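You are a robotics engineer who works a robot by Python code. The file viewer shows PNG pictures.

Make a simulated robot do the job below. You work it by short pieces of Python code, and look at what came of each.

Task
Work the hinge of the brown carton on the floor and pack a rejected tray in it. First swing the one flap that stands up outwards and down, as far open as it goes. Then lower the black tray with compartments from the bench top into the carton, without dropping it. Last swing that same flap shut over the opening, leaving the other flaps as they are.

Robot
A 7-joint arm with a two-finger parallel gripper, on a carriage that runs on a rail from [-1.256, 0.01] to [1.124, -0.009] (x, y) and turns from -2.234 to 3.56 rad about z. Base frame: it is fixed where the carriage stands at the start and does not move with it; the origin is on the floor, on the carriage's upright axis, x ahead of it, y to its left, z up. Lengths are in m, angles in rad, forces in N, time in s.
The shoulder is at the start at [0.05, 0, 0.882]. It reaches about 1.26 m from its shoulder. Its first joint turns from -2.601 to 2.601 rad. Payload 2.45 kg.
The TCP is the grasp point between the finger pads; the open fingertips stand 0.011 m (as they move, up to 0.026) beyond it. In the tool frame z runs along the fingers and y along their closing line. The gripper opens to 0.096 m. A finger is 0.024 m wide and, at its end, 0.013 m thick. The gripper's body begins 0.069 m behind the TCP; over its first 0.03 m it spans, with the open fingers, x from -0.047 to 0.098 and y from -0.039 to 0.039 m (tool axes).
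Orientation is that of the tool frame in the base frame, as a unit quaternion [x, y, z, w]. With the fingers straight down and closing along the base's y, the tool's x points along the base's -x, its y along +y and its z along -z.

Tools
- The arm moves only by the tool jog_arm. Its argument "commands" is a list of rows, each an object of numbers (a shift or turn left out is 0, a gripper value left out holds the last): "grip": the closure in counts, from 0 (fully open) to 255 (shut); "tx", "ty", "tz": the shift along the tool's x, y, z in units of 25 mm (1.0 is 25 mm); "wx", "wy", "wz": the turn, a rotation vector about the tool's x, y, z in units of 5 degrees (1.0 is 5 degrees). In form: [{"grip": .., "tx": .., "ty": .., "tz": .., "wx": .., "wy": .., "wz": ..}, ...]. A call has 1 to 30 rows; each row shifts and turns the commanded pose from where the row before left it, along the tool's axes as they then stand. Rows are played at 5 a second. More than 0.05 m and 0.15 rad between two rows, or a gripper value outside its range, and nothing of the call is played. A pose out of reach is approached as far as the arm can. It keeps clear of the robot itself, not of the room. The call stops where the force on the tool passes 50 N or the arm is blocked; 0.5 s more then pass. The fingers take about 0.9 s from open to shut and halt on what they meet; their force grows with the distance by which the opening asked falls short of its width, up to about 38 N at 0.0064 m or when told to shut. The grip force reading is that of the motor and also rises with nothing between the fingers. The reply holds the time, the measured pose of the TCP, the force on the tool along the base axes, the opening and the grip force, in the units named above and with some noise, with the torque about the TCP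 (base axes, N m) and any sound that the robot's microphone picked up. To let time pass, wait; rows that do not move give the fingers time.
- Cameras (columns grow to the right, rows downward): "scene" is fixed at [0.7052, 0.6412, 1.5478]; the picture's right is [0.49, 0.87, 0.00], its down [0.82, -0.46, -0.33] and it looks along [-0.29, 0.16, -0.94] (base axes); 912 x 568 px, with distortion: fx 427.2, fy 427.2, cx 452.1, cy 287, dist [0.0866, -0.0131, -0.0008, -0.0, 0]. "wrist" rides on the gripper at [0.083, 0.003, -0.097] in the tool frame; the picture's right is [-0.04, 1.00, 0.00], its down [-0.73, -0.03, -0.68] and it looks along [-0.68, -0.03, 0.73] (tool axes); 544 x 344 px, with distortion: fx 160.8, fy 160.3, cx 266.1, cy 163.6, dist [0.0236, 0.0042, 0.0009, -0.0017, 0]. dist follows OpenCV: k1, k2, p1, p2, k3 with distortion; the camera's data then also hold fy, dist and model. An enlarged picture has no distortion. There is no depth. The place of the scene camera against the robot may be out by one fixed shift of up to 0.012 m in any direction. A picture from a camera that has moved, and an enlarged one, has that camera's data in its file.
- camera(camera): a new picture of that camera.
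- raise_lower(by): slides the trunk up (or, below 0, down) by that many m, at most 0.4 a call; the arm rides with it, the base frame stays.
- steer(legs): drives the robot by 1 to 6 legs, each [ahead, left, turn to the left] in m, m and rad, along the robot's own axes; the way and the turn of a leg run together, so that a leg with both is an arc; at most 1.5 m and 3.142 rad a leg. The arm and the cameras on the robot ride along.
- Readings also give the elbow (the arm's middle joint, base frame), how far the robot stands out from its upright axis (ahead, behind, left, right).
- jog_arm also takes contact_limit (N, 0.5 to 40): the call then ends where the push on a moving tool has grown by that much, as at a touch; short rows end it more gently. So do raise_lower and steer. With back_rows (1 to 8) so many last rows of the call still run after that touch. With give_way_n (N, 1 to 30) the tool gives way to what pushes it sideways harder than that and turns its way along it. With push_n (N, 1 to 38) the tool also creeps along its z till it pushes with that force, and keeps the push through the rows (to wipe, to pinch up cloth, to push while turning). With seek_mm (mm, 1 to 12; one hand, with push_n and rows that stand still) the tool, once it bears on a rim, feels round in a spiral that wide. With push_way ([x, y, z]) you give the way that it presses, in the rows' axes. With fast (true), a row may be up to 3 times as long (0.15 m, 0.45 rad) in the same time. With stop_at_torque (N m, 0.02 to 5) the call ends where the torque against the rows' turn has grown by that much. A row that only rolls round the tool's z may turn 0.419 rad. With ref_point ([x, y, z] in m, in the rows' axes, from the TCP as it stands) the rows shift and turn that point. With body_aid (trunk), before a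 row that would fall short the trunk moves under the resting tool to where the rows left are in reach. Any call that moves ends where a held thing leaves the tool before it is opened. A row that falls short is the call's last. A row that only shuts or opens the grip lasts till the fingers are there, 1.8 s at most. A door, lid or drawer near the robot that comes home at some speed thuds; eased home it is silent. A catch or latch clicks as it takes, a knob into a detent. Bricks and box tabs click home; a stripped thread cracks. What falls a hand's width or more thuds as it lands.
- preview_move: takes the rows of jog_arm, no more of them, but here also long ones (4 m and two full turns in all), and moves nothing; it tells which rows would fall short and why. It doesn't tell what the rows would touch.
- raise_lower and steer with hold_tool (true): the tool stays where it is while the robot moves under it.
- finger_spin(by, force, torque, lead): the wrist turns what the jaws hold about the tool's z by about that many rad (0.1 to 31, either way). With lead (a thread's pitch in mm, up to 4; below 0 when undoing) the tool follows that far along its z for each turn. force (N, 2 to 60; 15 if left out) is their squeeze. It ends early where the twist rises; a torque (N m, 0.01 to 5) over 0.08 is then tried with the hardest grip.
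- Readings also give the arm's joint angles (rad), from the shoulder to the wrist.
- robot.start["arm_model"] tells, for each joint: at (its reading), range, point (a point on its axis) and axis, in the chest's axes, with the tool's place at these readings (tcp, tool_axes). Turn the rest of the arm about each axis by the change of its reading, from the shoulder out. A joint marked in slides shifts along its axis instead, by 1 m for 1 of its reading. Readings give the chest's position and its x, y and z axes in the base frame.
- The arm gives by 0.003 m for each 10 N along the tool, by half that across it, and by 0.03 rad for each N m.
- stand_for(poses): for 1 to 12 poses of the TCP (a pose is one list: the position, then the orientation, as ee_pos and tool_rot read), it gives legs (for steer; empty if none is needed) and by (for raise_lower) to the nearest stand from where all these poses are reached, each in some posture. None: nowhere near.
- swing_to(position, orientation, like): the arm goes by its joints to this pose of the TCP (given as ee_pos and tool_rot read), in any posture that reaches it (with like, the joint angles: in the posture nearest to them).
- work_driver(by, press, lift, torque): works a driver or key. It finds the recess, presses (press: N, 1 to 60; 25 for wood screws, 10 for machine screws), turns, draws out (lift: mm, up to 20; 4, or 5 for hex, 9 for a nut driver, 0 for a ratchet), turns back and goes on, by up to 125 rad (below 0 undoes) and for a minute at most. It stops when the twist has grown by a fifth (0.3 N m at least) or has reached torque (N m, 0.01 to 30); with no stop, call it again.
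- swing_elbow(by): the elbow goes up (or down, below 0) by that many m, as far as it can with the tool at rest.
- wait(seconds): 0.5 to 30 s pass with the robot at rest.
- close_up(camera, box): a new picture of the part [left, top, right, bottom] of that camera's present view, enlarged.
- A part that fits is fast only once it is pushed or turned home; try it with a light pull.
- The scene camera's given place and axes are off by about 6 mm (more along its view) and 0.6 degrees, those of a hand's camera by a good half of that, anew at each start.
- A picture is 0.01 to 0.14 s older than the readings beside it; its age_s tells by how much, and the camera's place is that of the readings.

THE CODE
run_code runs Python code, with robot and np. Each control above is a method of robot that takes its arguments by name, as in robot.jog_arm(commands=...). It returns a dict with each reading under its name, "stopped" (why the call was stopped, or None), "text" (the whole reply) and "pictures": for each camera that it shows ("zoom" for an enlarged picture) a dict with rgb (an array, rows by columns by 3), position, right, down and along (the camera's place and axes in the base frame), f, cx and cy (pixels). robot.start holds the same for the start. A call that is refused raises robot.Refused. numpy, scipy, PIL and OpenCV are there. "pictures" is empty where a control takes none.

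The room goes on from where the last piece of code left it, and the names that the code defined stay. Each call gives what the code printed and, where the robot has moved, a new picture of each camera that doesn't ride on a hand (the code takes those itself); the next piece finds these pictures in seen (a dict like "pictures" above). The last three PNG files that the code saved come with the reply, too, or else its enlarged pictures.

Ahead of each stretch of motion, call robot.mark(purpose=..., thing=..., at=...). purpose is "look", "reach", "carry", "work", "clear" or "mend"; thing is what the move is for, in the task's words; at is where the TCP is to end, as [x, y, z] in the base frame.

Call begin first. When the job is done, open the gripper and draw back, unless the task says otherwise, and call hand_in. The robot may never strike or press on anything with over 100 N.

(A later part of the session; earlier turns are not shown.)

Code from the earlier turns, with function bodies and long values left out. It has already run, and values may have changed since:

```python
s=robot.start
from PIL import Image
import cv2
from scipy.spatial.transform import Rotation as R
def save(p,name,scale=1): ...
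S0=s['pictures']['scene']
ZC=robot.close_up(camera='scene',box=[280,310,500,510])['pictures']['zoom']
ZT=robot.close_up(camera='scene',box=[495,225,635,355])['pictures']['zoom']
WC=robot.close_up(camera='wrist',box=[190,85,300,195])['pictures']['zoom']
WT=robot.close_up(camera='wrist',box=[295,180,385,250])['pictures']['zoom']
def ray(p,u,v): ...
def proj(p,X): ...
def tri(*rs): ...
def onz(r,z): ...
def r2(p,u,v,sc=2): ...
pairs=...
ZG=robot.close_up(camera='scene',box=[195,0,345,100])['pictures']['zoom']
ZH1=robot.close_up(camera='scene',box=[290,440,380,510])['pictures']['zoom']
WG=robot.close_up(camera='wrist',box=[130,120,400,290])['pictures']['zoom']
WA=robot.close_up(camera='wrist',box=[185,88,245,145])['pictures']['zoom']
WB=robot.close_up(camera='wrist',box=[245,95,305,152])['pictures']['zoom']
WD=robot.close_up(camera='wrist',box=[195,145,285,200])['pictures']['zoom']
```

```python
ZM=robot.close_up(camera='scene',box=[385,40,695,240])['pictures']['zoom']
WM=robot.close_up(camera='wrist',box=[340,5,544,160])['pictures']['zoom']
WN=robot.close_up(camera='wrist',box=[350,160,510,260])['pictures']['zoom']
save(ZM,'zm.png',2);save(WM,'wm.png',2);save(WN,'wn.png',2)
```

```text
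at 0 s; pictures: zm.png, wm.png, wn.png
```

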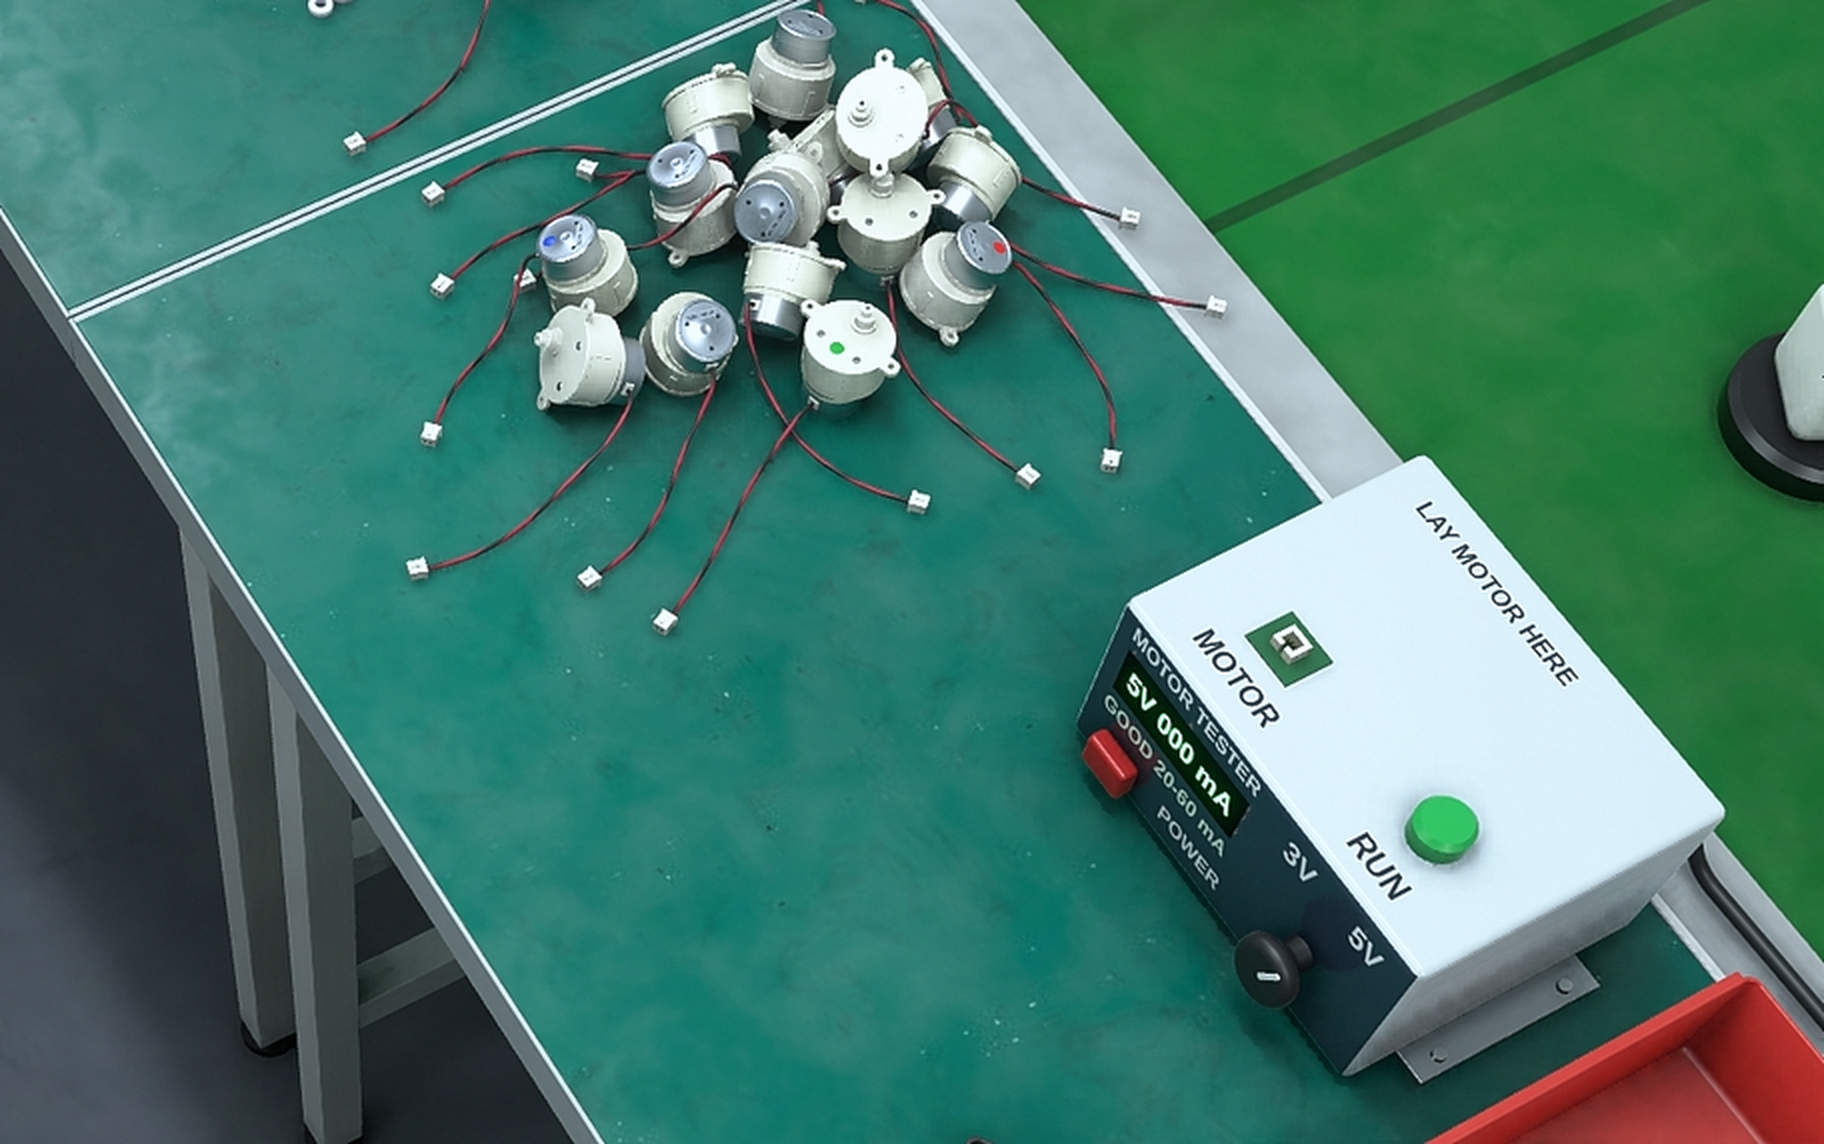

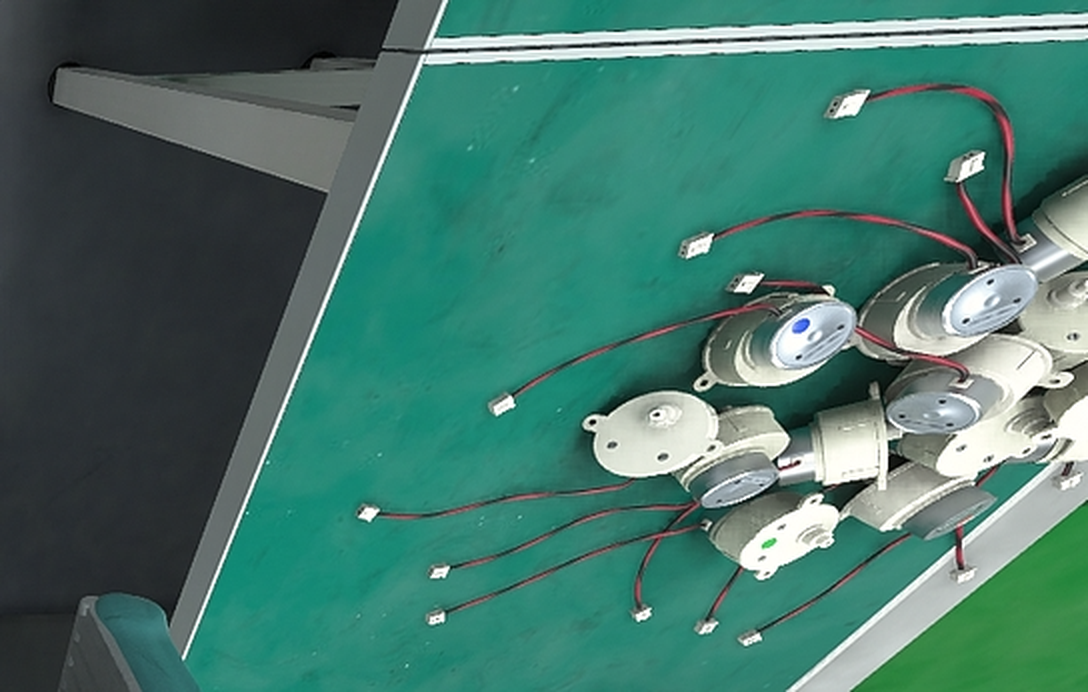

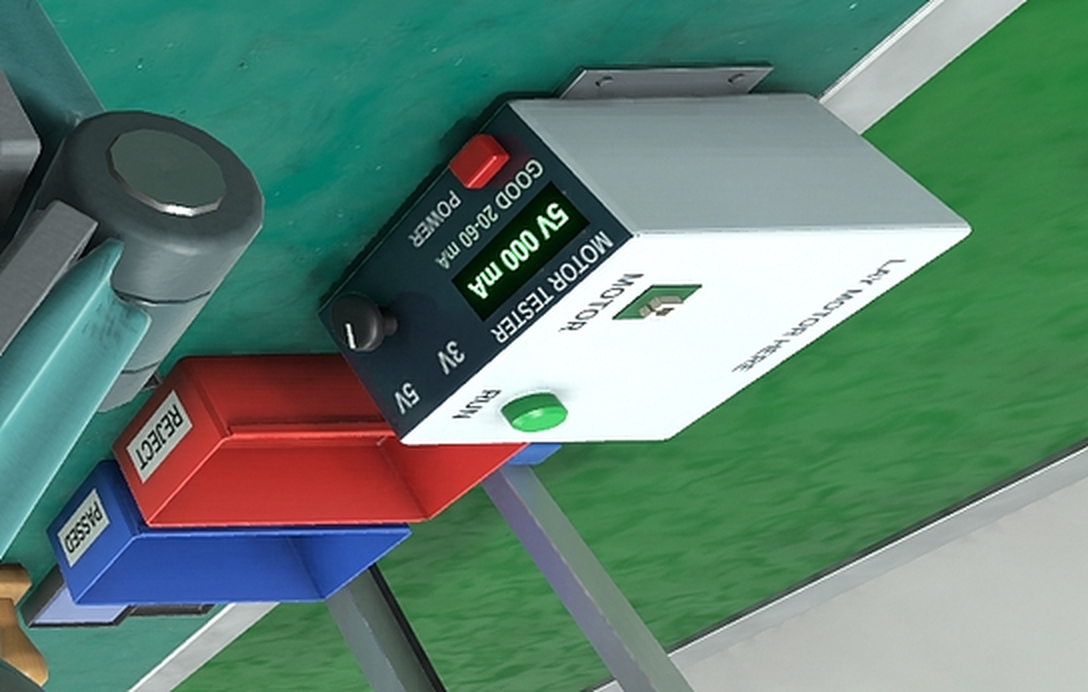

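```python
from scipy.optimize import least_squares
def c2(u,v,sc=2): return ((u+.5)/sc-.5,(v+.5)/sc-.5)
def is_scene(p): return np.linalg.norm(np.array(p['position'])-S0['position'])<1e-3
def corr(p,cal):
    q=dict(p); k=cal[:6] if is_scene(p) else cal[6:12]
    M=np.stack([p['right'],p['down'],p['along']],1).astype(float)
    U,_,Vt=np.linalg.svd(M);M=U@Vt
    q['position']=np.array(p['position'])+M@k[:3]
    M=M@R.from_rotvec(k[3:]).as_matrix()
    q['right'],q['down'],q['along']=M.T
    return q
# free points: list of observations
plugs=[((432,192),(847,103)),((587,168),(966,166)),((441,285),(696,245)),((431,433),(502,404)),((417,568),(368,513)),((588,577),(439,572)),((665,621),(435,617)),((918,501),(642,613)),((1027,475),(707,626)),((1111,460),(750,638))]
FREE=[]
for a,b in plugs: FREE.append(dict(obs=[(ZM,c2(*a)),(WM,c2(*b))],plane=True))
FREE.append(dict(obs=[(ZM,c2(549,241)),(WM,c2(800,326))]))
FREE.append(dict(obs=[(ZM,c2(836,348)),(WM,c2(768,544))]))
FREE.append(dict(obs=[(ZM,c2(1445,824)),(WN,c2(538,418))]))
FREE.append(dict(obs=[(ZM,c2(1268,976)),(WN,c2(350,336))]))
FREE.append(dict(obs=[(ZC,c2(215,681)),(WA,c2(156,138))]))
for F in FREE: F['X']=tri(*[ray(p,*uv) for p,uv in F['obs']])[0]
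# carton model: cx,cy,yaw,W(half outer),L(half outer),H, flap ang, flap len, flap half-length, hinge out, hinge up
def cframe(m):
    a=np.array([np.cos(m[2]),np.sin(m[2]),0]);b=np.array([-np.sin(m[2]),np.cos(m[2]),0])
    return np.array([m[0],m[1],0]),a,b
EZ=np.array([0,0,1.])
def cp(m,x,y,z):
    c,a,b=cframe(m);return c+a*x+b*y+EZ*z
T=0.004
def fl(m,r,y,n,ang=None):
    t=m[6] if ang is None else ang
    return cp(m,m[3]+m[9]+r*np.sin(t)+n*np.cos(t),y,m[5]+m[10]+r*np.cos(t)-n*np.sin(t))
MOD=[(ZC,c2(421,367),lambda m:cp(m,-m[3]+T,-m[4]+T,m[5])),
(ZC,c2(1211,139),lambda m:cp(m,-m[3]+T,m[4]-T,m[5])),
(WA,c2(445,411),lambda m:cp(m,-m[3]+T,-m[4]+T,m[5])),
(WB,c2(636,479),lambda m:cp(m,-m[3]+T,m[4]-T,m[5])),
(WD,c2(911,351),lambda m:cp(m,m[3]-T,m[4]-T,m[5])),
(ZC,c2(603,446),lambda m:cp(m,-m[3]+T,-m[4]+T,T)),
(ZC,c2(1220,264),lambda m:cp(m,-m[3]+T,m[4]-T,T)),
(WA,c2(607,559),lambda m:cp(m,m[3]-T,-m[4]+T,T)),
(WB,c2(477,570),lambda m:cp(m,m[3]-T,m[4]-T,T)),
(WA,c2(606,82),lambda m:cp(m,-m[3],-m[4],0)),
(WB,c2(593,134),lambda m:cp(m,-m[3],m[4],0)),
(ZH1,(209,373),lambda m:fl(m,m[7],-m[8],0)),
(ZC,c2(1388,701),lambda m:fl(m,m[7],m[8],0)),
(WD,c2(928,538),lambda m:fl(m,m[7],m[8],0)),
(WD,c2(908,361),lambda m:fl(m,0,m[8],0)),
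]
m0=np.array([0.557,0.533,-0.22,0.153,0.197,0.36,-0.2,0.148,0.192,0.003,0.004])
q0=R.from_quat(s['tool_rot']).as_matrix();p0=np.array(s['ee_pos'])
def resid(x,verbose=False):
    cal=x[:12];m=x[12:23];zp=x[23];g=x[24:27];P=x[27:].reshape(-1,3)
    cache={}
    def C(p):
        if id(p) not in cache: cache[id(p)]=corr(p,cal)
        return cache[id(p)]
    def e(p,uv,X,sg=1): 
        sig=max(0.6,p['f']*p.get('sig',0.0006))*sg
        return (proj(C(p),X)[0]-uv)/sig
    r=[cal[:3]/0.008,cal[3:6]/0.008,cal[6:9]/0.003,cal[9:12]/0.005,[(m[9]-0.003)/0.002,(m[10]-0.003)/0.003]]
    for F,X in zip(FREE,P):
        for p,uv in F['obs']: r.append(e(p,uv,X))
        if F.get('plane'): r.append([(X[2]-zp)/0.0007])
    for p,uv,fn in MOD: 
        r.append(e(p,uv,fn(m),1.5))
        if verbose: print('mod',uv,r[-1])
    for p,uv,sx,sy in [(ZG,c2(455,781),-1,-1),(ZG,c2(1304,428),-1,1),(WG,c2(94,283),1,-1),(WG,c2(968,261),1,1)]:
        X=p0+q0@np.array([sx*g[0],sy*g[1],g[2]])
        r.append(e(p,uv,X,3))
        if verbose: print('pin',r[-1])
    return np.concatenate(r)
x0=np.concatenate([np.zeros(12),m0,[0.755],[0.016,0.06,-0.04]]+[F['X'] for F in FREE])
sol=least_squares(resid,x0,x_scale=0.01)
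x=sol.x;resid(x,True)
sd=np.sqrt(np.diag(np.linalg.inv(sol.jac.T@sol.jac)))
print(sol.cost,len(sol.fun));print('cal',x[:12],sd[:12]);print('m',x[12:23],sd[12:23]);print(x[23:27]);print(x[27:].reshape(-1,3))
CAL=x[:12];M=x[12:23]
```

```text
mod (210.25, 183.25) [-0.2927 -0.3093]
mod (605.25, 69.25) [-0.5318 -0.0409]
mod (222.25, 205.25) [-0.832  -0.8053]
mod (317.75, 239.25) [-0.4545  0.3274]
mod (455.25, 175.25) [ 0.7271 -0.2353]
mod (301.25, 222.75) [-0.1076  0.2891]
mod (609.75, 131.75) [-0.0766  0.7448]
mod (303.25, 279.25) [0.9572 0.2185]
mod (238.25, 284.75) [-0.6965 -0.2039]
mod (302.75, 40.75) [ 0.1348 -0.1901]
mod (296.25, 66.75) [0.2311 0.6357]
mod (209, 373) [ 0.4606 -0.4787]
mod (693.75, 350.25) [0.4088 0.3588]
mod (463.75, 268.75) [0.7502 0.1912]
mod (453.75, 180.25) [-0.508   0.1108]
pin [ 0.0068 -0.0605]
pin [-0.089 -0.086]
pin [ 0.1158 -0.1819]
pin [0.145  0.0895]
8.54459003316085 122
cal [ 0.0091 -0.0014 -0.0045  0.0004  0.0075  0.008   0.0034 -0.003  -0.0007
 -0.0026  0.0015 -0.0019] [0.0028 0.0022 0.0043 0.002  0.002  0.0035 0.0005 0.0018 0.0021 0.0021
 0.0027 0.0028]
m [ 0.5603  0.5415 -0.2332  0.1544  0.1988  0.3538 -0.2215  0.1504  0.1932
  0.0023  0.0024] [0.0028 0.0022 0.0038 0.0007 0.0006 0.0015 0.012  0.0026 0.0008 0.0017
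 0.0019]
[ 0.7519  0.0138  0.061  -0.0353]
[[0.0197 1.0576 0.7518]
 [0.0402 1.1187 0.7519]
 [0.0623 1.0373 0.7519]
 [0.1229 0.9977 0.7517]
 [0.1751 0.9618 0.752 ]
 [0.2114 1.016  0.7523]
 [0.2424 1.031  0.7518]
 [0.244  1.1452 0.752 ]
 [0.2547 1.1888 0.7521]
 [0.2649 1.2212 0.7519]
 [0.0858 1.0719 0.7783]
 [0.1846 1.1408 0.7785]
 [0.486  1.1731 0.8351]
 [0.4895 1.1172 0.7887]
 [0.3804 0.1343 0.0111]]
at 0 s; pictures: none, as the robot has not moved
```

```python
def loc(X,m=None):
    m=M if m is None else m
    c,a,b=cframe(m);d=np.array(X)-c;return np.array([d@a,d@b,d[2]])
def rc(p,u,v,sc=1): return ray(corr(p,CAL),*c2(u,v,sc))
def onplane(r,P,n):
    o,d=r;return o+d*((P-o)@n)/(d@n)
c,A,B=cframe(M)
print('-x flap tip -y',loc(onplane(rc(WA,523,164,2),cp(M,0,-M[8],0),B)))
print('-x flap tip +y',loc(onplane(rc(WB,634,233,2),cp(M,0,M[8],0),B)), loc(tri(rc(WB,634,233,2),rc(ZC,1195,116,2))[0]))
print('-x flap root',loc(onplane(rc(WA,441,395,2),cp(M,0,-M[8],0),B)))
print('-y flap tip',loc(onplane(rc(WA,426,238,2),cp(M,-M[3]+0.0056,0,0),A)),'root',loc(onplane(rc(WA,428,403,2),cp(M,-M[3]+0.0056,0,0),A)))
print('+y flap tip',loc(onplane(rc(WB,668,326,2),cp(M,-M[3]+0.0056,0,0),A)),'root',loc(onplane(rc(WB,648,481,2),cp(M,-M[3]+0.0056,0,0),A)),loc(tri(rc(WB,671,327,2),rc(ZC,1270,187,2))[0]))
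for k,(a,b) in {'t1a':((787,806),(709,498)),'t1b':((972,750),(886,525)),'t2a':((1043,727),(953,539)),'t2b':((1222,672),None)}.items():
    if b: print(k,loc(tri(rc(ZC,*a,2),rc(WA,*b,2))[0]))
for uv in [(725,523),(906,471),(972,750),(787,807),(975,451),(1149,398),(1222,672),(1043,727)]:
    print(loc(onz(rc(ZC,*uv,2),0.024)))
print('tray corner top',tri(rc(ZT,249,379),rc(WT,321,368,2)))
print('tray corner bottom',tri(rc(ZT,244,391),rc(WT,310,329,2)))
print('tray div',tri(rc(ZT,296,274),rc(WT,453,322,2)))
for uv in [(385,67),(611,159),(487,483),(247,379),(493,115),(367,430),(452,215),(409,323),(342,168),(568,262),(296,274),(526,373)]:
    print(uv,onz(rc(ZT,*uv),0.769))
for uv in [(55,0),(268,319),(430,571)]: print('edge',onz(rc(ZT,*uv),0.749))
print('cab',tri(rc(ZC,1733,591,2),rc(WC,880,368,2)))
```

```text
-x flap tip -y [-0.1976 -0.1932  0.2152]
-x flap tip +y [-0.1978  0.1932  0.2128] [-0.197   0.1955  0.2103]
-x flap root [-0.1617 -0.1932  0.3618]
-y flap tip [-0.1488 -0.2407  0.2046] root [-0.1488 -0.2026  0.3481]
+y flap tip [-0.1488  0.2249  0.2027] root [-0.1488  0.2014  0.3505] [-0.1492  0.2261  0.204 ]
t1a [ 0.0812 -0.1305  0.0216]
t1b [ 0.0818 -0.0214  0.0182]
t2a [0.0814 0.0214 0.0221]
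[-0.0827 -0.1299  0.024 ]
[-0.0817 -0.0198  0.024 ]
[ 0.082  -0.0207  0.024 ]
[ 0.0818 -0.1298  0.024 ]
[-0.0813  0.0226  0.024 ]
[-0.082   0.1309  0.024 ]
[0.0817 0.1295 0.024 ]
[0.0814 0.0218 0.024 ]
tray corner top (array([0.5783, 0.8709, 0.7667]), [0.0001, 0.0001])
tray corner bottom (array([0.579 , 0.8708, 0.7492]), [0.0, 0.0])
tray div (array([0.5477, 0.9158, 0.7654]), [0.0006, 0.0006])
(385, 67) [0.4846 1.0044 0.769 ]
(611, 159) [0.573  1.0673 0.769 ]
(487, 483) [0.6675 0.933  0.769 ]
(247, 379) [0.5783 0.8693 0.769 ]
(493, 115) [0.5288 1.0336 0.769 ]
(367, 430) [0.6229 0.9017 0.769 ]
(452, 215) [0.5597 0.9896 0.769 ]
(409, 323) [0.592  0.9445 0.769 ]
(342, 168) [0.5165 0.9596 0.769 ]
(568, 262) [0.6035 1.0215 0.769 ]
(296, 274) [0.5485 0.914  0.769 ]
(526, 373) [0.636  0.9757 0.769 ]
edge [0.3719 0.8967 0.749 ]
edge [0.5561 0.8982 0.749 ]
edge [0.6859 0.8969 0.749 ]
cab (array([0.7808, 0.9376, 0.0011]), [0.0012, 0.0012])
at 0 s; pictures: none, as the robot has not moved
```

```python
AM=s['arm_model']
def fk(q):
    Tm=np.eye(4)
    for i in range(7):
        d=q[i]-AM['at'][i];ax=np.array(AM['axis'][i]);ax=ax/np.linalg.norm(ax);pt=np.array(AM['point'][i]);E=np.eye(4)
        if AM['slides'][i]: E[:3,3]=ax*d
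        else:
            E[:3,:3]=R.from_rotvec(ax*d).as_matrix();E[:3,3]=pt-E[:3,:3]@pt
        Tm=Tm@E
    return Tm[:3,:3]@np.array(AM['tcp'])+Tm[:3,3],Tm[:3,:3]@np.array(AM['tool_axes']).T
def ik(p,Rm,chest,q0):
    ex=lambda v:np.array([v[0],v[1],v[2],v[2],v[3],v[4],v[5]])
    def f(v):
        a,b=fk(ex(v));return np.r_[a+chest-p,0.3*R.from_matrix(b@Rm.T).as_rotvec()]
    v=least_squares(f,np.array(q0)[[0,1,2,4,5,6]]).x
    return ex(v)
def frame(z,x):
    z=np.array(z,float);z/=np.linalg.norm(z);x=np.array(x,float);x=x-z*(x@z);x/=np.linalg.norm(x)
    return np.stack([x,np.cross(z,x),z],1)
D=np.deg2rad
def open_pose(th,r=0.122,y=0.0):
    # th: flap angle from upright (deg, + outward); the back of the closed fingertips touches the inner face
    c,A,B=cframe(M)
    u=np.clip((th-20)/130,0,1);phi=D(35)*(u*u*(3-2*u))
    Rm=frame(-EZ*np.cos(phi)-A*np.sin(phi),B)
    n=A*np.cos(D(th))-EZ*np.sin(D(th))
    k=Rm[:,1]@n
    stand=T/2+0.0065+0.0065*abs(k)
    ctr=fl(M,r,y,-stand,D(th))
    return ctr-Rm[:,2]*(0.026-0.0065),Rm
def interp(P0,P1,n):
    rv=R.from_matrix(P0[1].T@P1[1]).as_rotvec()
    return [(P0[0]+(P1[0]-P0[0])*t,P0[1]@R.from_rotvec(rv*t).as_matrix()) for t in np.linspace(0,1,n+1)[1:]]
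def down(az): return frame(-EZ,[np.cos(D(az)),np.sin(D(az)),0])
def close_try(th,tilt,sx=1):
    z=B*np.cos(D(tilt))-EZ*np.sin(D(tilt));Rm=frame(z,sx*EZ)
    return fl(M,0.128,-0.17,0.012,D(th))+A*0.03-z*0.02,Rm
for xc in (0.2,0.25):
    chest=np.array([xc,-0.002,0.8823]);q=np.array(AM['at']);P=(p0+[xc,0,0],q0)
    keys=[('open%d'%t,open_pose(t)) for t in (-20,40,90,130,172)]+[('up',(np.array([0.62,0.75,0.85]),down(110))),('tray',(np.array([0.576,0.967,0.78]),down(125))),('over',(np.array([0.56,0.54,0.6]),down(77))),('in',(np.array([0.56,0.5415,0.05]),down(76.6))),('over',(np.array([0.56,0.54,0.45]),down(77)))]+[('close%d'%t,close_try(t,k)) for t,k in ((170,35),(130,30),(90,30),(45,30),(0,40),(-45,55),(-90,65))]
    print(xc)
    for k,Pn in keys:
        for a,b in interp(P,Pn,4): q=ik(a,b,chest,q)
        P=Pn;print(k,Pn[0],q)
```

```text
0.2
open-20 [0.6587 0.5181 0.4853] [-0.9047  1.3045  0.1129  0.1129  0.0001 -1.3044  2.7087]
open40 [0.7796 0.4894 0.4779] [-0.7384  1.3177  0.1456  0.1456  0.0332 -1.3397  2.5345]
open90 [0.8377 0.4756 0.3852] [-0.6109  1.2212  0.1976  0.1976  0.2542 -1.4561  2.3557]
open130 [0.8197 0.4799 0.3013] [-0.5869  1.1186  0.2265  0.2265  0.4073 -1.5354  2.2891]
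open172 [0.7529 0.4958 0.2531] [-0.6447  1.0461  0.2209  0.2209  0.4594 -1.4772  2.3034]
up [0.62 0.75 0.85] [-1.1135  1.7872  0.1991  0.1991  0.0001 -1.7871  2.3353]
tray [0.576 0.967 0.78 ] [-1.2462  1.6821  0.2844  0.2844  0.0001 -1.682   2.2062]
over [0.56 0.54 0.6 ] [-1.0512  1.4659  0.084   0.084   0.0001 -1.4658  2.8489]
in [0.56   0.5415 0.05  ] [-1.0524  0.7934  0.209   0.209   0.0002 -0.7933  2.8571]
over [0.56 0.54 0.45] [-1.0512  1.2381  0.1003  0.1003  0.0001 -1.238   2.8489]
close170 [0.7089 0.3146 0.2395] [-0.3319  0.7059  0.1107  0.1107  1.5158 -0.7653  0.912 ]
close130 [0.7865 0.2952 0.2747] [-0.2287  0.7924  0.1256  0.1256  1.4618 -0.8944  0.9566]
close90 [0.8231 0.2865 0.3541] [-0.1976  0.9102  0.1121  0.1121  1.3547 -0.9367  1.0985]
close45 [0.7949 0.2932 0.4482] [-0.2212  1.0059  0.0743  0.0743  1.2968 -0.9412  1.2193]
close0 [0.7107 0.3153 0.497 ] [-0.3536  1.0706  0.0266  0.0266  1.0565 -0.8223  1.4955]
close-45 [0.6202 0.3407 0.4715] [-0.5764  1.0503  0.0047  0.0047  0.6655 -0.6955  1.9367]
close-90 [0.5761 0.3543 0.3863] [-0.7197  0.9342  0.0222  0.0222  0.4373 -0.6166  2.2051]
0.25
open-20 [0.6587 0.5181 0.4853] [-0.9669  1.2926  0.0986  0.0986  0.0001 -1.2925  2.7709]
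open40 [0.7796 0.4894 0.4779] [-0.7871  1.3051  0.1281  0.1281  0.0343 -1.3255  2.5824]
open90 [0.8377 0.4756 0.3852] [-0.6485  1.2042  0.1787  0.1787  0.2636 -1.4307  2.3857]
open130 [0.8197 0.4799 0.3013] [-0.6224  1.0981  0.2081  0.2081  0.4221 -1.5038  2.31  ]
open172 [0.7529 0.4958 0.2531] [-0.6853  1.0234  0.204   0.204   0.4778 -1.4412  2.3244]
up [0.62 0.75 0.85] [-1.1684  1.7926  0.1889  0.1889  0.0001 -1.7925  2.3902]
tray [0.576 0.967 0.78 ] [-1.2933  1.6838  0.277   0.277   0.0001 -1.6836  2.2533]
over [0.56 0.54 0.6 ] [-1.1235  1.4619  0.0724  0.0724  0.0001 -1.4618  2.9212]
in [0.56   0.5415 0.05  ] [-1.1245  0.7745  0.2008  0.2008  0.0002 -0.7744  2.9293]
over [0.56 0.54 0.45] [-1.1235  1.2262  0.0894  0.0894  0.0001 -1.2261  2.9212]
close170 [0.7089 0.3146 0.2395] [-0.3732  0.6511  0.096   0.096   1.6062 -0.7388  0.8322]
close130 [0.7865 0.2952 0.2747] [-0.2535  0.742   0.1087  0.1087  1.5196 -0.8732  0.8935]
close90 [0.8231 0.2865 0.3541] [-0.2176  0.8637  0.0932  0.0932  1.3995 -0.9125  1.0451]
close45 [0.7949 0.2932 0.4482] [-0.2447  0.96    0.0541  0.0541  1.3396 -0.9107  1.1699]
close0 [0.7107 0.3153 0.497 ] [-0.3965  1.0234  0.0064  0.0064  1.1016 -0.7672  1.4618]
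close-45 [0.6202 0.3407 0.4715] [-0.6508  1.0035 -0.0128 -0.0128  0.6772 -0.6192  1.9706]
close-90 [0.5761 0.3543 0.3863] [-0.809   0.889   0.0079  0.0079  0.423  -0.5461  2.2877]
at 0 s; pictures: none, as the robot has not moved
```

```python
ST=dict(last=s)
def pose(r=None):
    r=ST['last'] if r is None else r
    return np.array(r['ee_pos'],float),R.from_quat(r['tool_rot']).as_matrix()
def rows_of(path,grip=None,start=None):
    p,Rm=pose() if start is None else start
    rows=[]
    for i,(pn,Rn) in enumerate(path):
        t=Rm.T@(pn-p)/0.025;w_=np.rad2deg(R.from_matrix(Rm.T@Rn).as_rotvec())/5
        row=dict(tx=t[0],ty=t[1],tz=t[2],wx=w_[0],wy=w_[1],wz=w_[2]);row={k:round(float(v),5) for k,v in row.items()}
        if grip is not None:
            g=grip[i] if hasattr(grip,'__len__') else grip
            if g is not None: row['grip']=float(g)
        rows.append(row);p,Rm=pn,Rn
    return rows
def go(path,grip=None,start=None,**kw):
    r=robot.jog_arm(commands=rows_of(path,grip,start),**kw);ST['last']=r;ST['cmd']=path[-1]
    print(r['text']);print('stopped',r['stopped'],'err',pose()[0]-path[-1][0],R.from_matrix(pose()[1]@path[-1][1].T).as_rotvec())
    return r
def resample(dense,vmax=0.045,wmax=0.135,ramp_in=3,ramp_out=3,n=None):
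    # dense list of poses -> rows with eased start and end
    ds=[max(np.linalg.norm(b[0]-a[0])/vmax,R.from_matrix(a[1].T@b[1]).magnitude()/wmax,1e-9) for a,b in zip(dense,dense[1:])]
    S=np.r_[0,np.cumsum(ds)]
    for k in range(1,200):
        i=np.arange(k);v=np.minimum(1,np.minimum((i+1)/(ramp_in+1),(k-i)/(ramp_out+1)))
        if v.sum()>=S[-1]: break
    out=[]
    for t in np.cumsum(v)/v.sum()*S[-1]:
        j=min(np.searchsorted(S,t)-1,len(ds)-1);j=max(j,0);u=(t-S[j])/ds[j];a,b=dense[j],dense[j+1]
        out.append((a[0]+(b[0]-a[0])*u,a[1]@R.from_rotvec(R.from_matrix(a[1].T@b[1]).as_rotvec()*u).as_matrix()))
    return out
def bez(pts,R0,R1,n=120,r0=0,r1=1):
    from math import comb
    pts=np.array(pts,float);k=len(pts)-1;rv=R.from_matrix(R0.T@R1).as_rotvec()
    P=np.array([sum(comb(k,i)*t**i*(1-t)**(k-i)*pts[i] for i in range(k+1)) for t in np.linspace(0,1,n)])
    S=np.r_[0,np.cumsum(np.linalg.norm(np.diff(P,axis=0),axis=1))];S/=S[-1]
    U=np.clip((S-r0)/(r1-r0),0,1)
    return [(p,R0@R.from_rotvec(rv*u).as_matrix()) for p,u in zip(P,U)]
Pin=open_pose(-19,r=0.124)
Pab=(Pin[0]+EZ*0.075,Pin[1])
robot.mark(purpose='reach',thing='upright flap of the carton',at=Pin[0].tolist())
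r=robot.steer(legs=[[0.2,0,0]]);ST['last']=r;print(r['text'])
W1=robot.camera(camera='wrist')['pictures']['wrist']
W1C=robot.close_up(camera='wrist',box=[170,40,310,175])['pictures']['zoom']
W1T=robot.close_up(camera='wrist',box=[310,120,430,215])['pictures']['zoom']
p,Rm=pose()
path=resample(bez([p,Pab[0]+[-0.05,0.02,0.2],Pab[0]],Rm,Pab[1],r1=0.92))
pv=robot.preview_move(commands=rows_of(path));print(len(path),pv)
```

```text
t: 1.8
ee_pos: [0.2732, 0.6837, 0.9918]
tool_rot: [-0.002, 1.0, 0.004, 0.0]
ft_force: [0.9, -0.6, 0.5]
moment: [-0.01, 0.01, 0.02]
finger_gap: 0.096
gripper_force: 0.0
joint angles: [-1.539, 2.016, 0.145, 0.152, 0.0, -2.011, 1.539]
elbow: [0.2687, 0.5922, 1.1661]
trunk travel left (down, up): [-0.387, 0.323]
robot x, y, heading: [0.2025, -0.0011, 0.004]
stands out: [1.133, 1.669, 0.754, 0.219]
chest position: [0.2022, -0.0026, 0.8819]
chest axes: [[1.0, 0.0021, -0.0001], [-0.0021, 1.0, 0.0002], [0.0001, -0.0002, 1.0]]
18 {'stopped': None, 'text': 'every row is in reach', 'every row is in reach': '', 'pictures': {}}
at 2 s; pictures: scene, 020_zoom.png, 021_zoom.png
```

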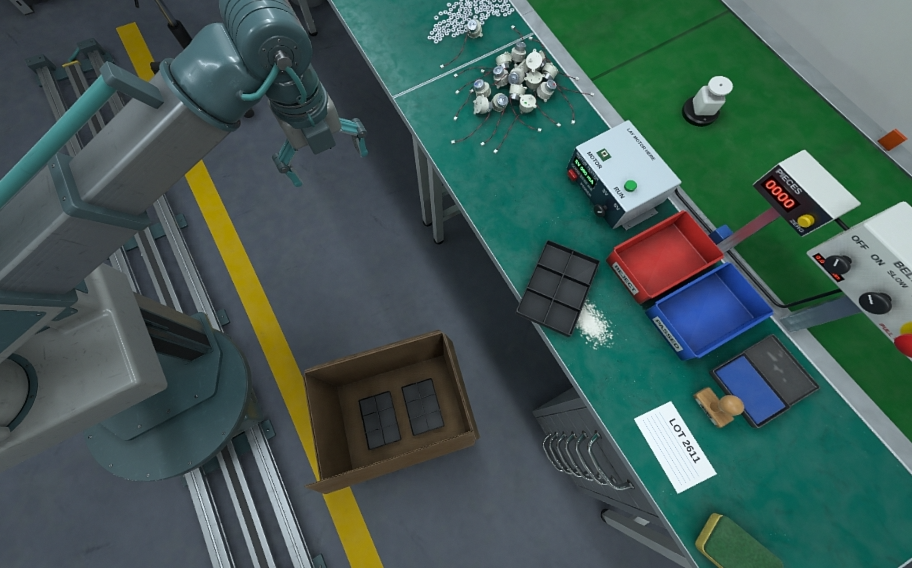

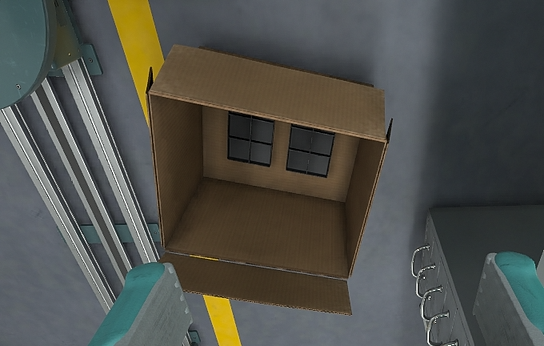

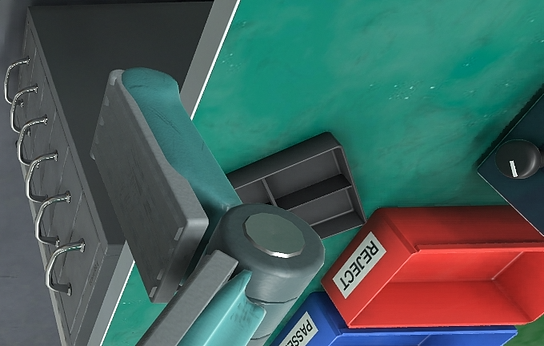

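```python
ZA=robot.close_up(camera='scene',box=[0,0,400,300])['pictures']['zoom']
def overlay(p,segs,name,sc=2,col=(0,255,0)):
    im=np.array(Image.fromarray(p['rgb']).resize((p['rgb'].shape[1]*sc,p['rgb'].shape[0]*sc),Image.LANCZOS))
    q=corr(p,CAL)
    for sg in segs:
        sg=np.array(sg)
        pts=np.concatenate([np.linspace(a,b,12) for a,b in zip(sg,sg[1:])])
        ok=(pts-q['position'])@q['along']>0.02
        if ok.sum()<2: continue
        uv=((proj(q,pts[ok])+.5)*sc-.5)
        cv2.polylines(im,[np.round(np.clip(uv,-1e4,1e4)*8).astype(np.int32)],False,col,1,cv2.LINE_AA,3)
    Image.fromarray(im).save(name)
def carton_segs(ang=None,m=None):
    m=M if m is None else m
    rect=lambda z,d:[cp(m,sx*(m[3]-d),sy*(m[4]-d),z) for sx,sy in ((-1,-1),(1,-1),(1,1),(-1,1),(-1,-1))]
    return [rect(m[5],T),rect(T,T),[fl(m,r_,sy*m[8],0,ang) for r_,sy in ((0,-1),(m[7],-1),(m[7],1),(0,1),(0,-1))]]
overlay(W1C,carton_segs(),'o1.png')
p,Rm=pose();wc=p-Rm[:,2]*0.2166;sh=np.array(r['chest position'])+[0.05,0,0]
d=(wc-sh)/np.linalg.norm(wc-sh);e1=np.cross(d,EZ);e1/=np.linalg.norm(e1);e2=np.cross(e1,d)
segs=[[wc,wc-d*0.4],[wc,p]]
for k in (0.1,0.27):
    segs.append([wc-d*k+0.05*(a*e1+b*e2) for a,b in ((-1,-1),(1,-1),(1,1),(-1,1),(-1,-1))])
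for k in (0.065,):
    segs.append([wc+Rm[:,2]*k+0.045*(np.cos(a)*Rm[:,0]+np.sin(a)*Rm[:,1]) for a in np.linspace(0,6.283,25)])
overlay(ZA,segs,'o2.png')
```

```text
at 2 s; pictures: o1.png, o2.png
```

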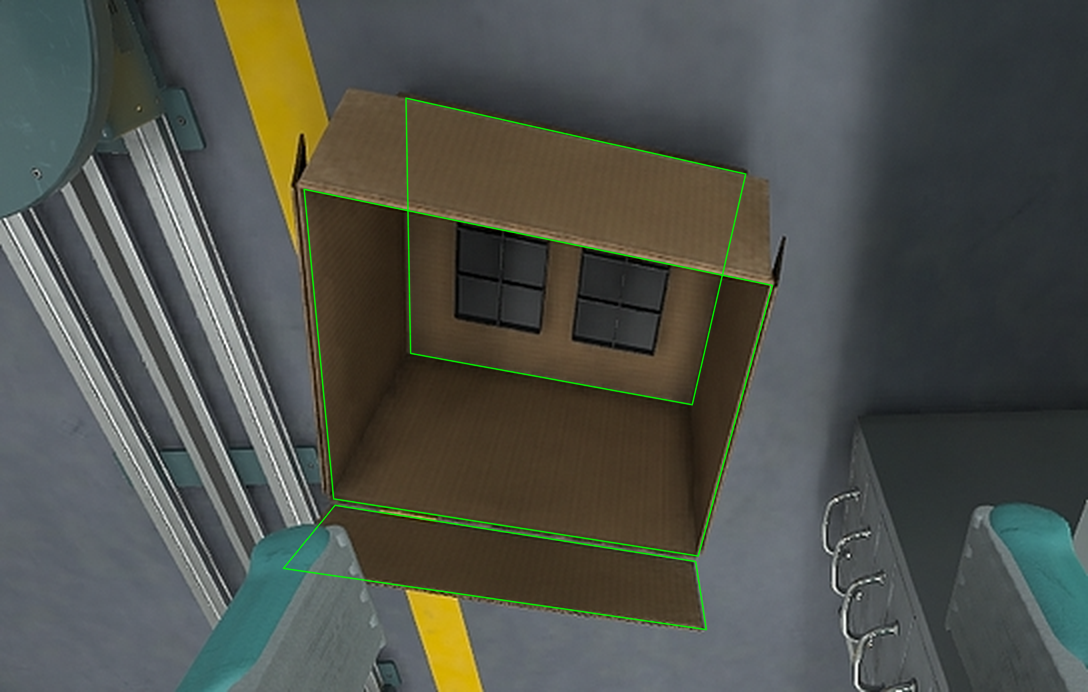

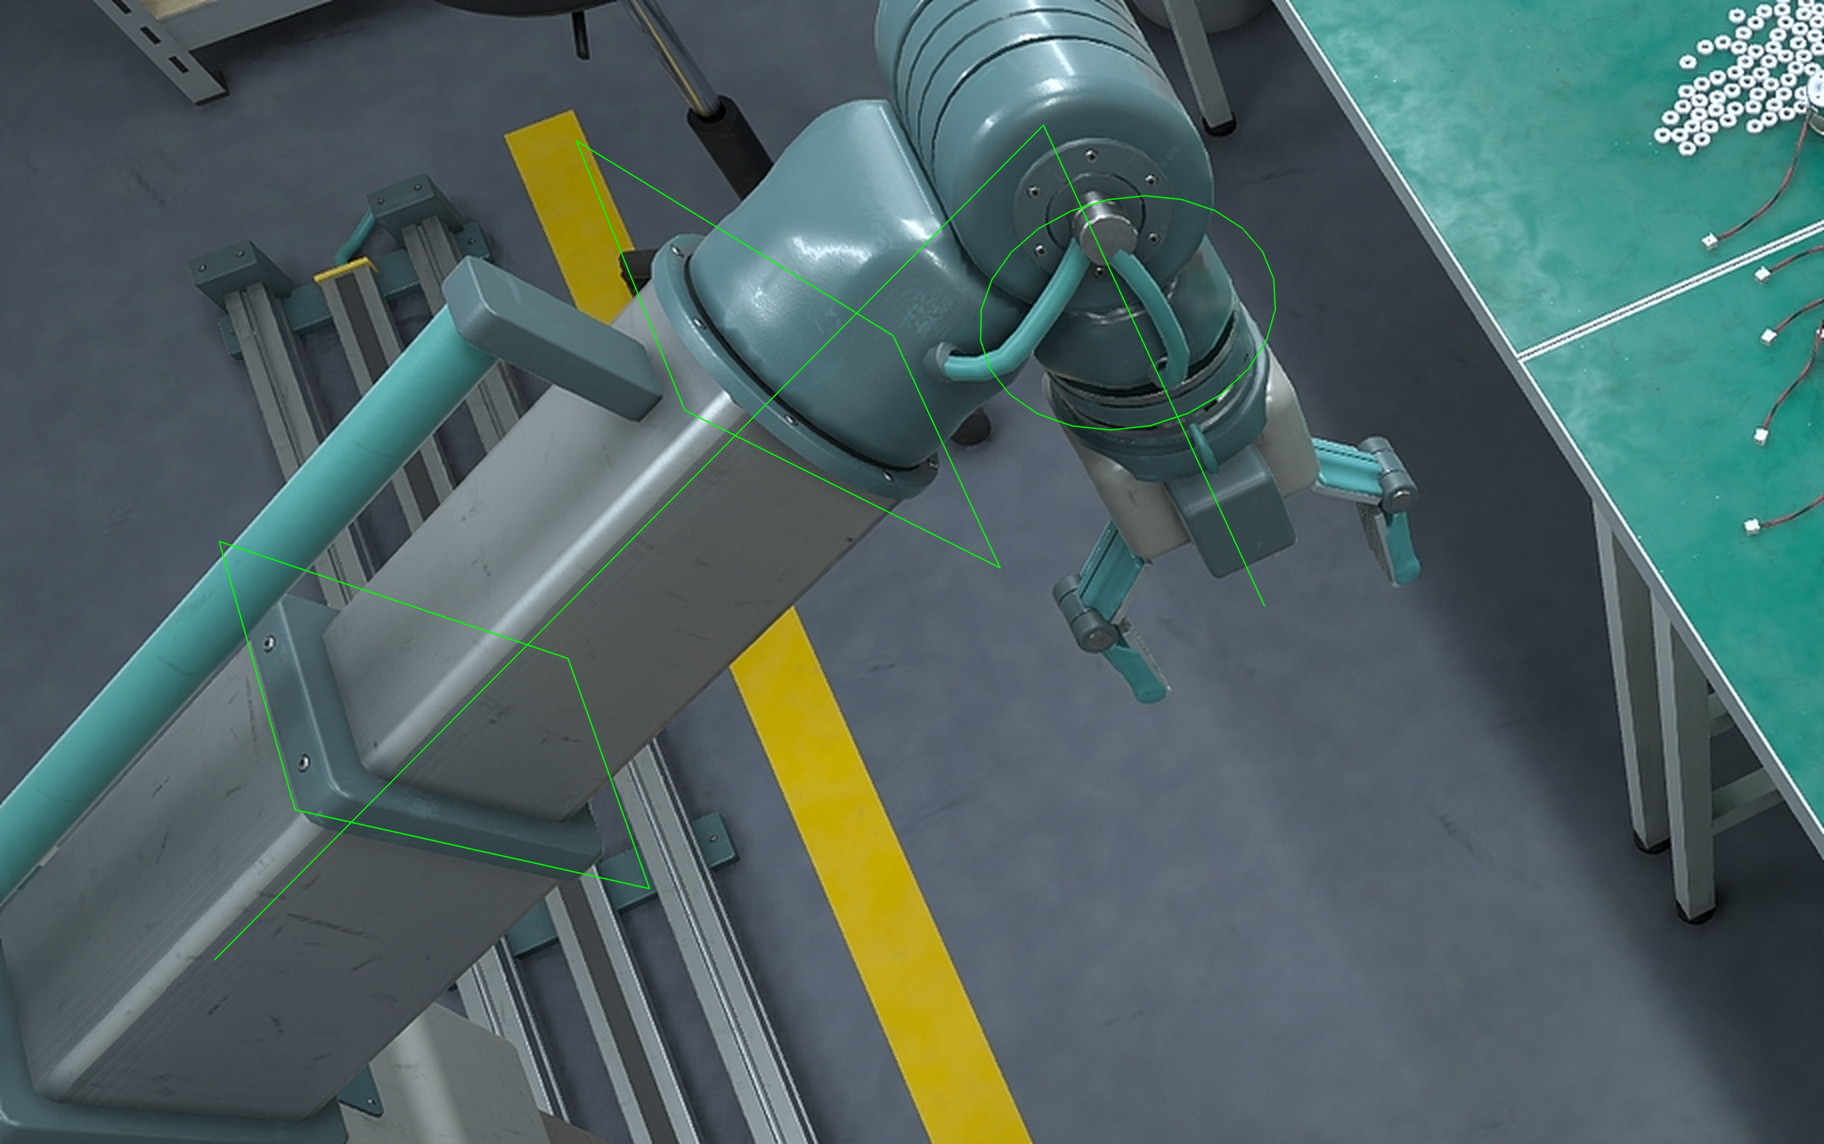

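```python
grip=[min(255,int(255*(i+1)/8)) for i in range(len(path))]
r=go(path,grip)
W2=robot.camera(camera='wrist')['pictures']['wrist']
overlay(W2,carton_segs(),'o1.png')
Z2=robot.close_up(camera='scene',box=[250,310,510,530])['pictures']['zoom']
overlay(Z2,carton_segs(),'o2.png',1)
```

```text
t: 6.6
ee_pos: [0.6583, 0.5154, 0.5627]
tool_rot: [0.787, 0.618, 0.0, 0.0]
ft_force: [-0.5, 0.1, 0.4]
moment: [-0.01, -0.03, 0.01]
finger_gap: 0.0
gripper_force: 30.4
joint angles: [-0.904, 1.417, 0.099, 0.106, 0.0, -1.417, 2.716]
elbow: [0.5949, 0.4349, 0.7946]
joints allow a turn about the tool's z of: [0.175, -5.585]
trunk travel left (down, up): [-0.387, 0.323]
robot x, y, heading: [0.1991, 0.0016, 0.001]
stands out: [1.132, 1.67, 0.623, 0.219]
chest position: [0.2027, -0.0023, 0.8828]
chest axes: [[1.0, 0.0021, 0.0], [-0.0021, 1.0, 0.0], [0.0, 0.0, 1.0]]
stopped None err [-0.0016 -0.0024 -0.0004] [ 0.      0.     -0.0063]
at 7 s; pictures: scene, o1.png, o2.png
```

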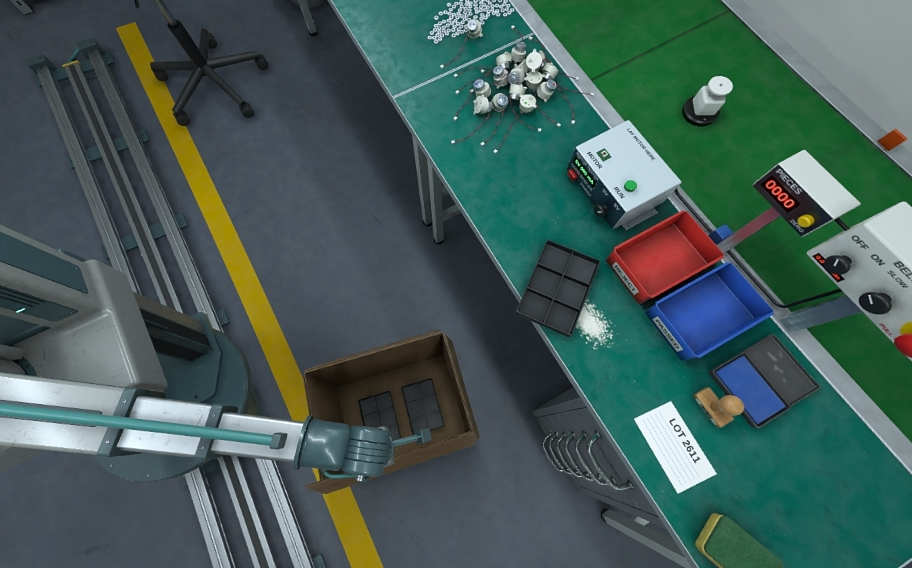

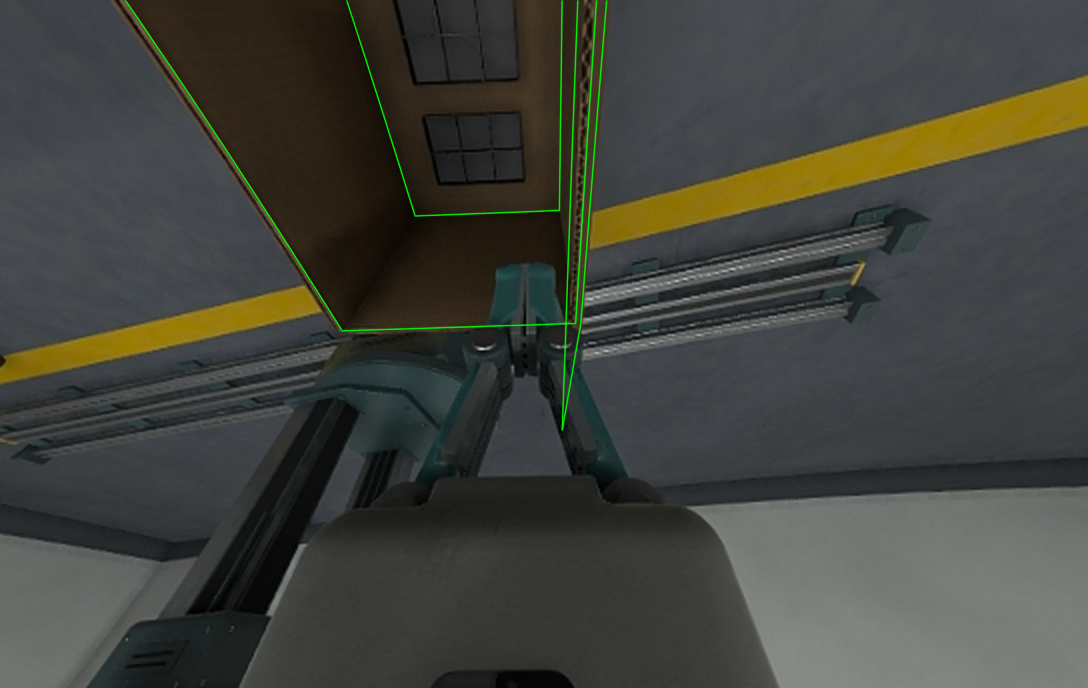

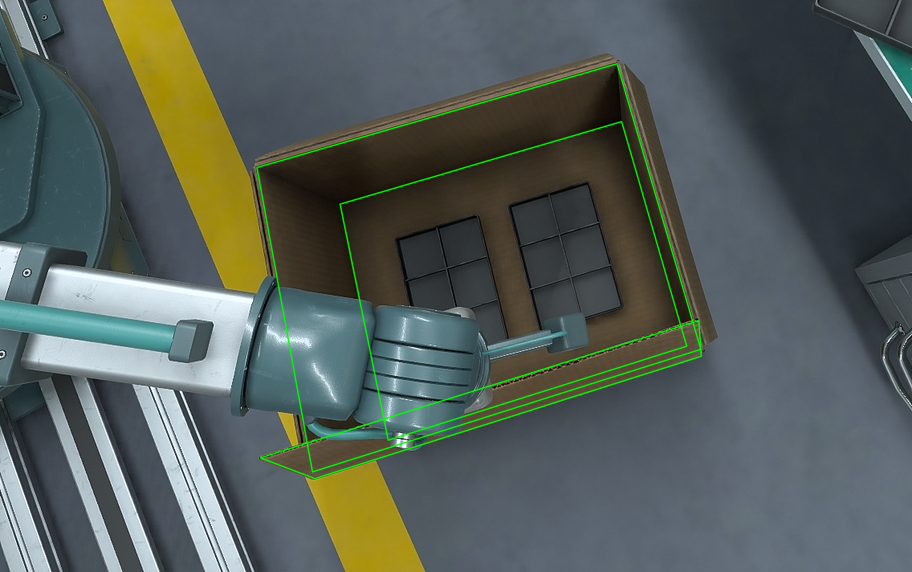

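```python
p,Rm=pose()
Pin=open_pose(-22,r=0.122)
dense=bez([p,Pin[0]+EZ*0.06-A*0.004,Pin[0]-A*0.004,Pin[0]],Rm,Pin[1],n=30)
path=resample(dense,vmax=0.025,ramp_in=1,ramp_out=1)
path+=[open_pose(t) for t in (-18,-14,-10,-5,1,8,16,24,32,40,48,55,60)]
robot.mark(purpose='work',thing='upright flap of the carton',at=open_pose(168)[0].tolist())
print(robot.preview_move(commands=rows_of(path))['text'])
r=go(path)
W3=robot.camera(camera='wrist')['pictures']['wrist']
overlay(W3,carton_segs(D(60)),'o1.png')
Z3=robot.close_up(camera='scene',box=[250,310,550,560])['pictures']['zoom']
overlay(Z3,carton_segs(D(60)),'o2.png',1)
```

```text
every row is in reach
t: 10.6
ee_pos: [0.8138, 0.4843, 0.4489]
tool_rot: [0.782, 0.62, -0.042, -0.055]
ft_force: [-0.5, 0.3, -0.1]
moment: [0.01, -0.03, 0.06]
finger_gap: 0.0
gripper_force: 31.2
joint angles: [-0.681, 1.29, 0.162, 0.168, 0.11, -1.374, 2.457]
elbow: [0.7673, 0.4162, 0.6914]
joints allow a turn about the tool's z of: [0.524, -5.411]
trunk travel left (down, up): [-0.387, 0.323]
robot x, y, heading: [0.1991, 0.0016, 0.001]
stands out: [1.132, 1.67, 0.588, 0.219]
chest position: [0.2027, -0.0023, 0.8828]
chest axes: [[1.0, 0.0021, 0.0], [-0.0021, 1.0, 0.0], [0.0, 0.0, 1.0]]
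stopped None err [0.0018 0.0026 0.0016] [ 0.0026 -0.0001  0.0029]
at 11 s; pictures: scene, o1.png, o2.png
```

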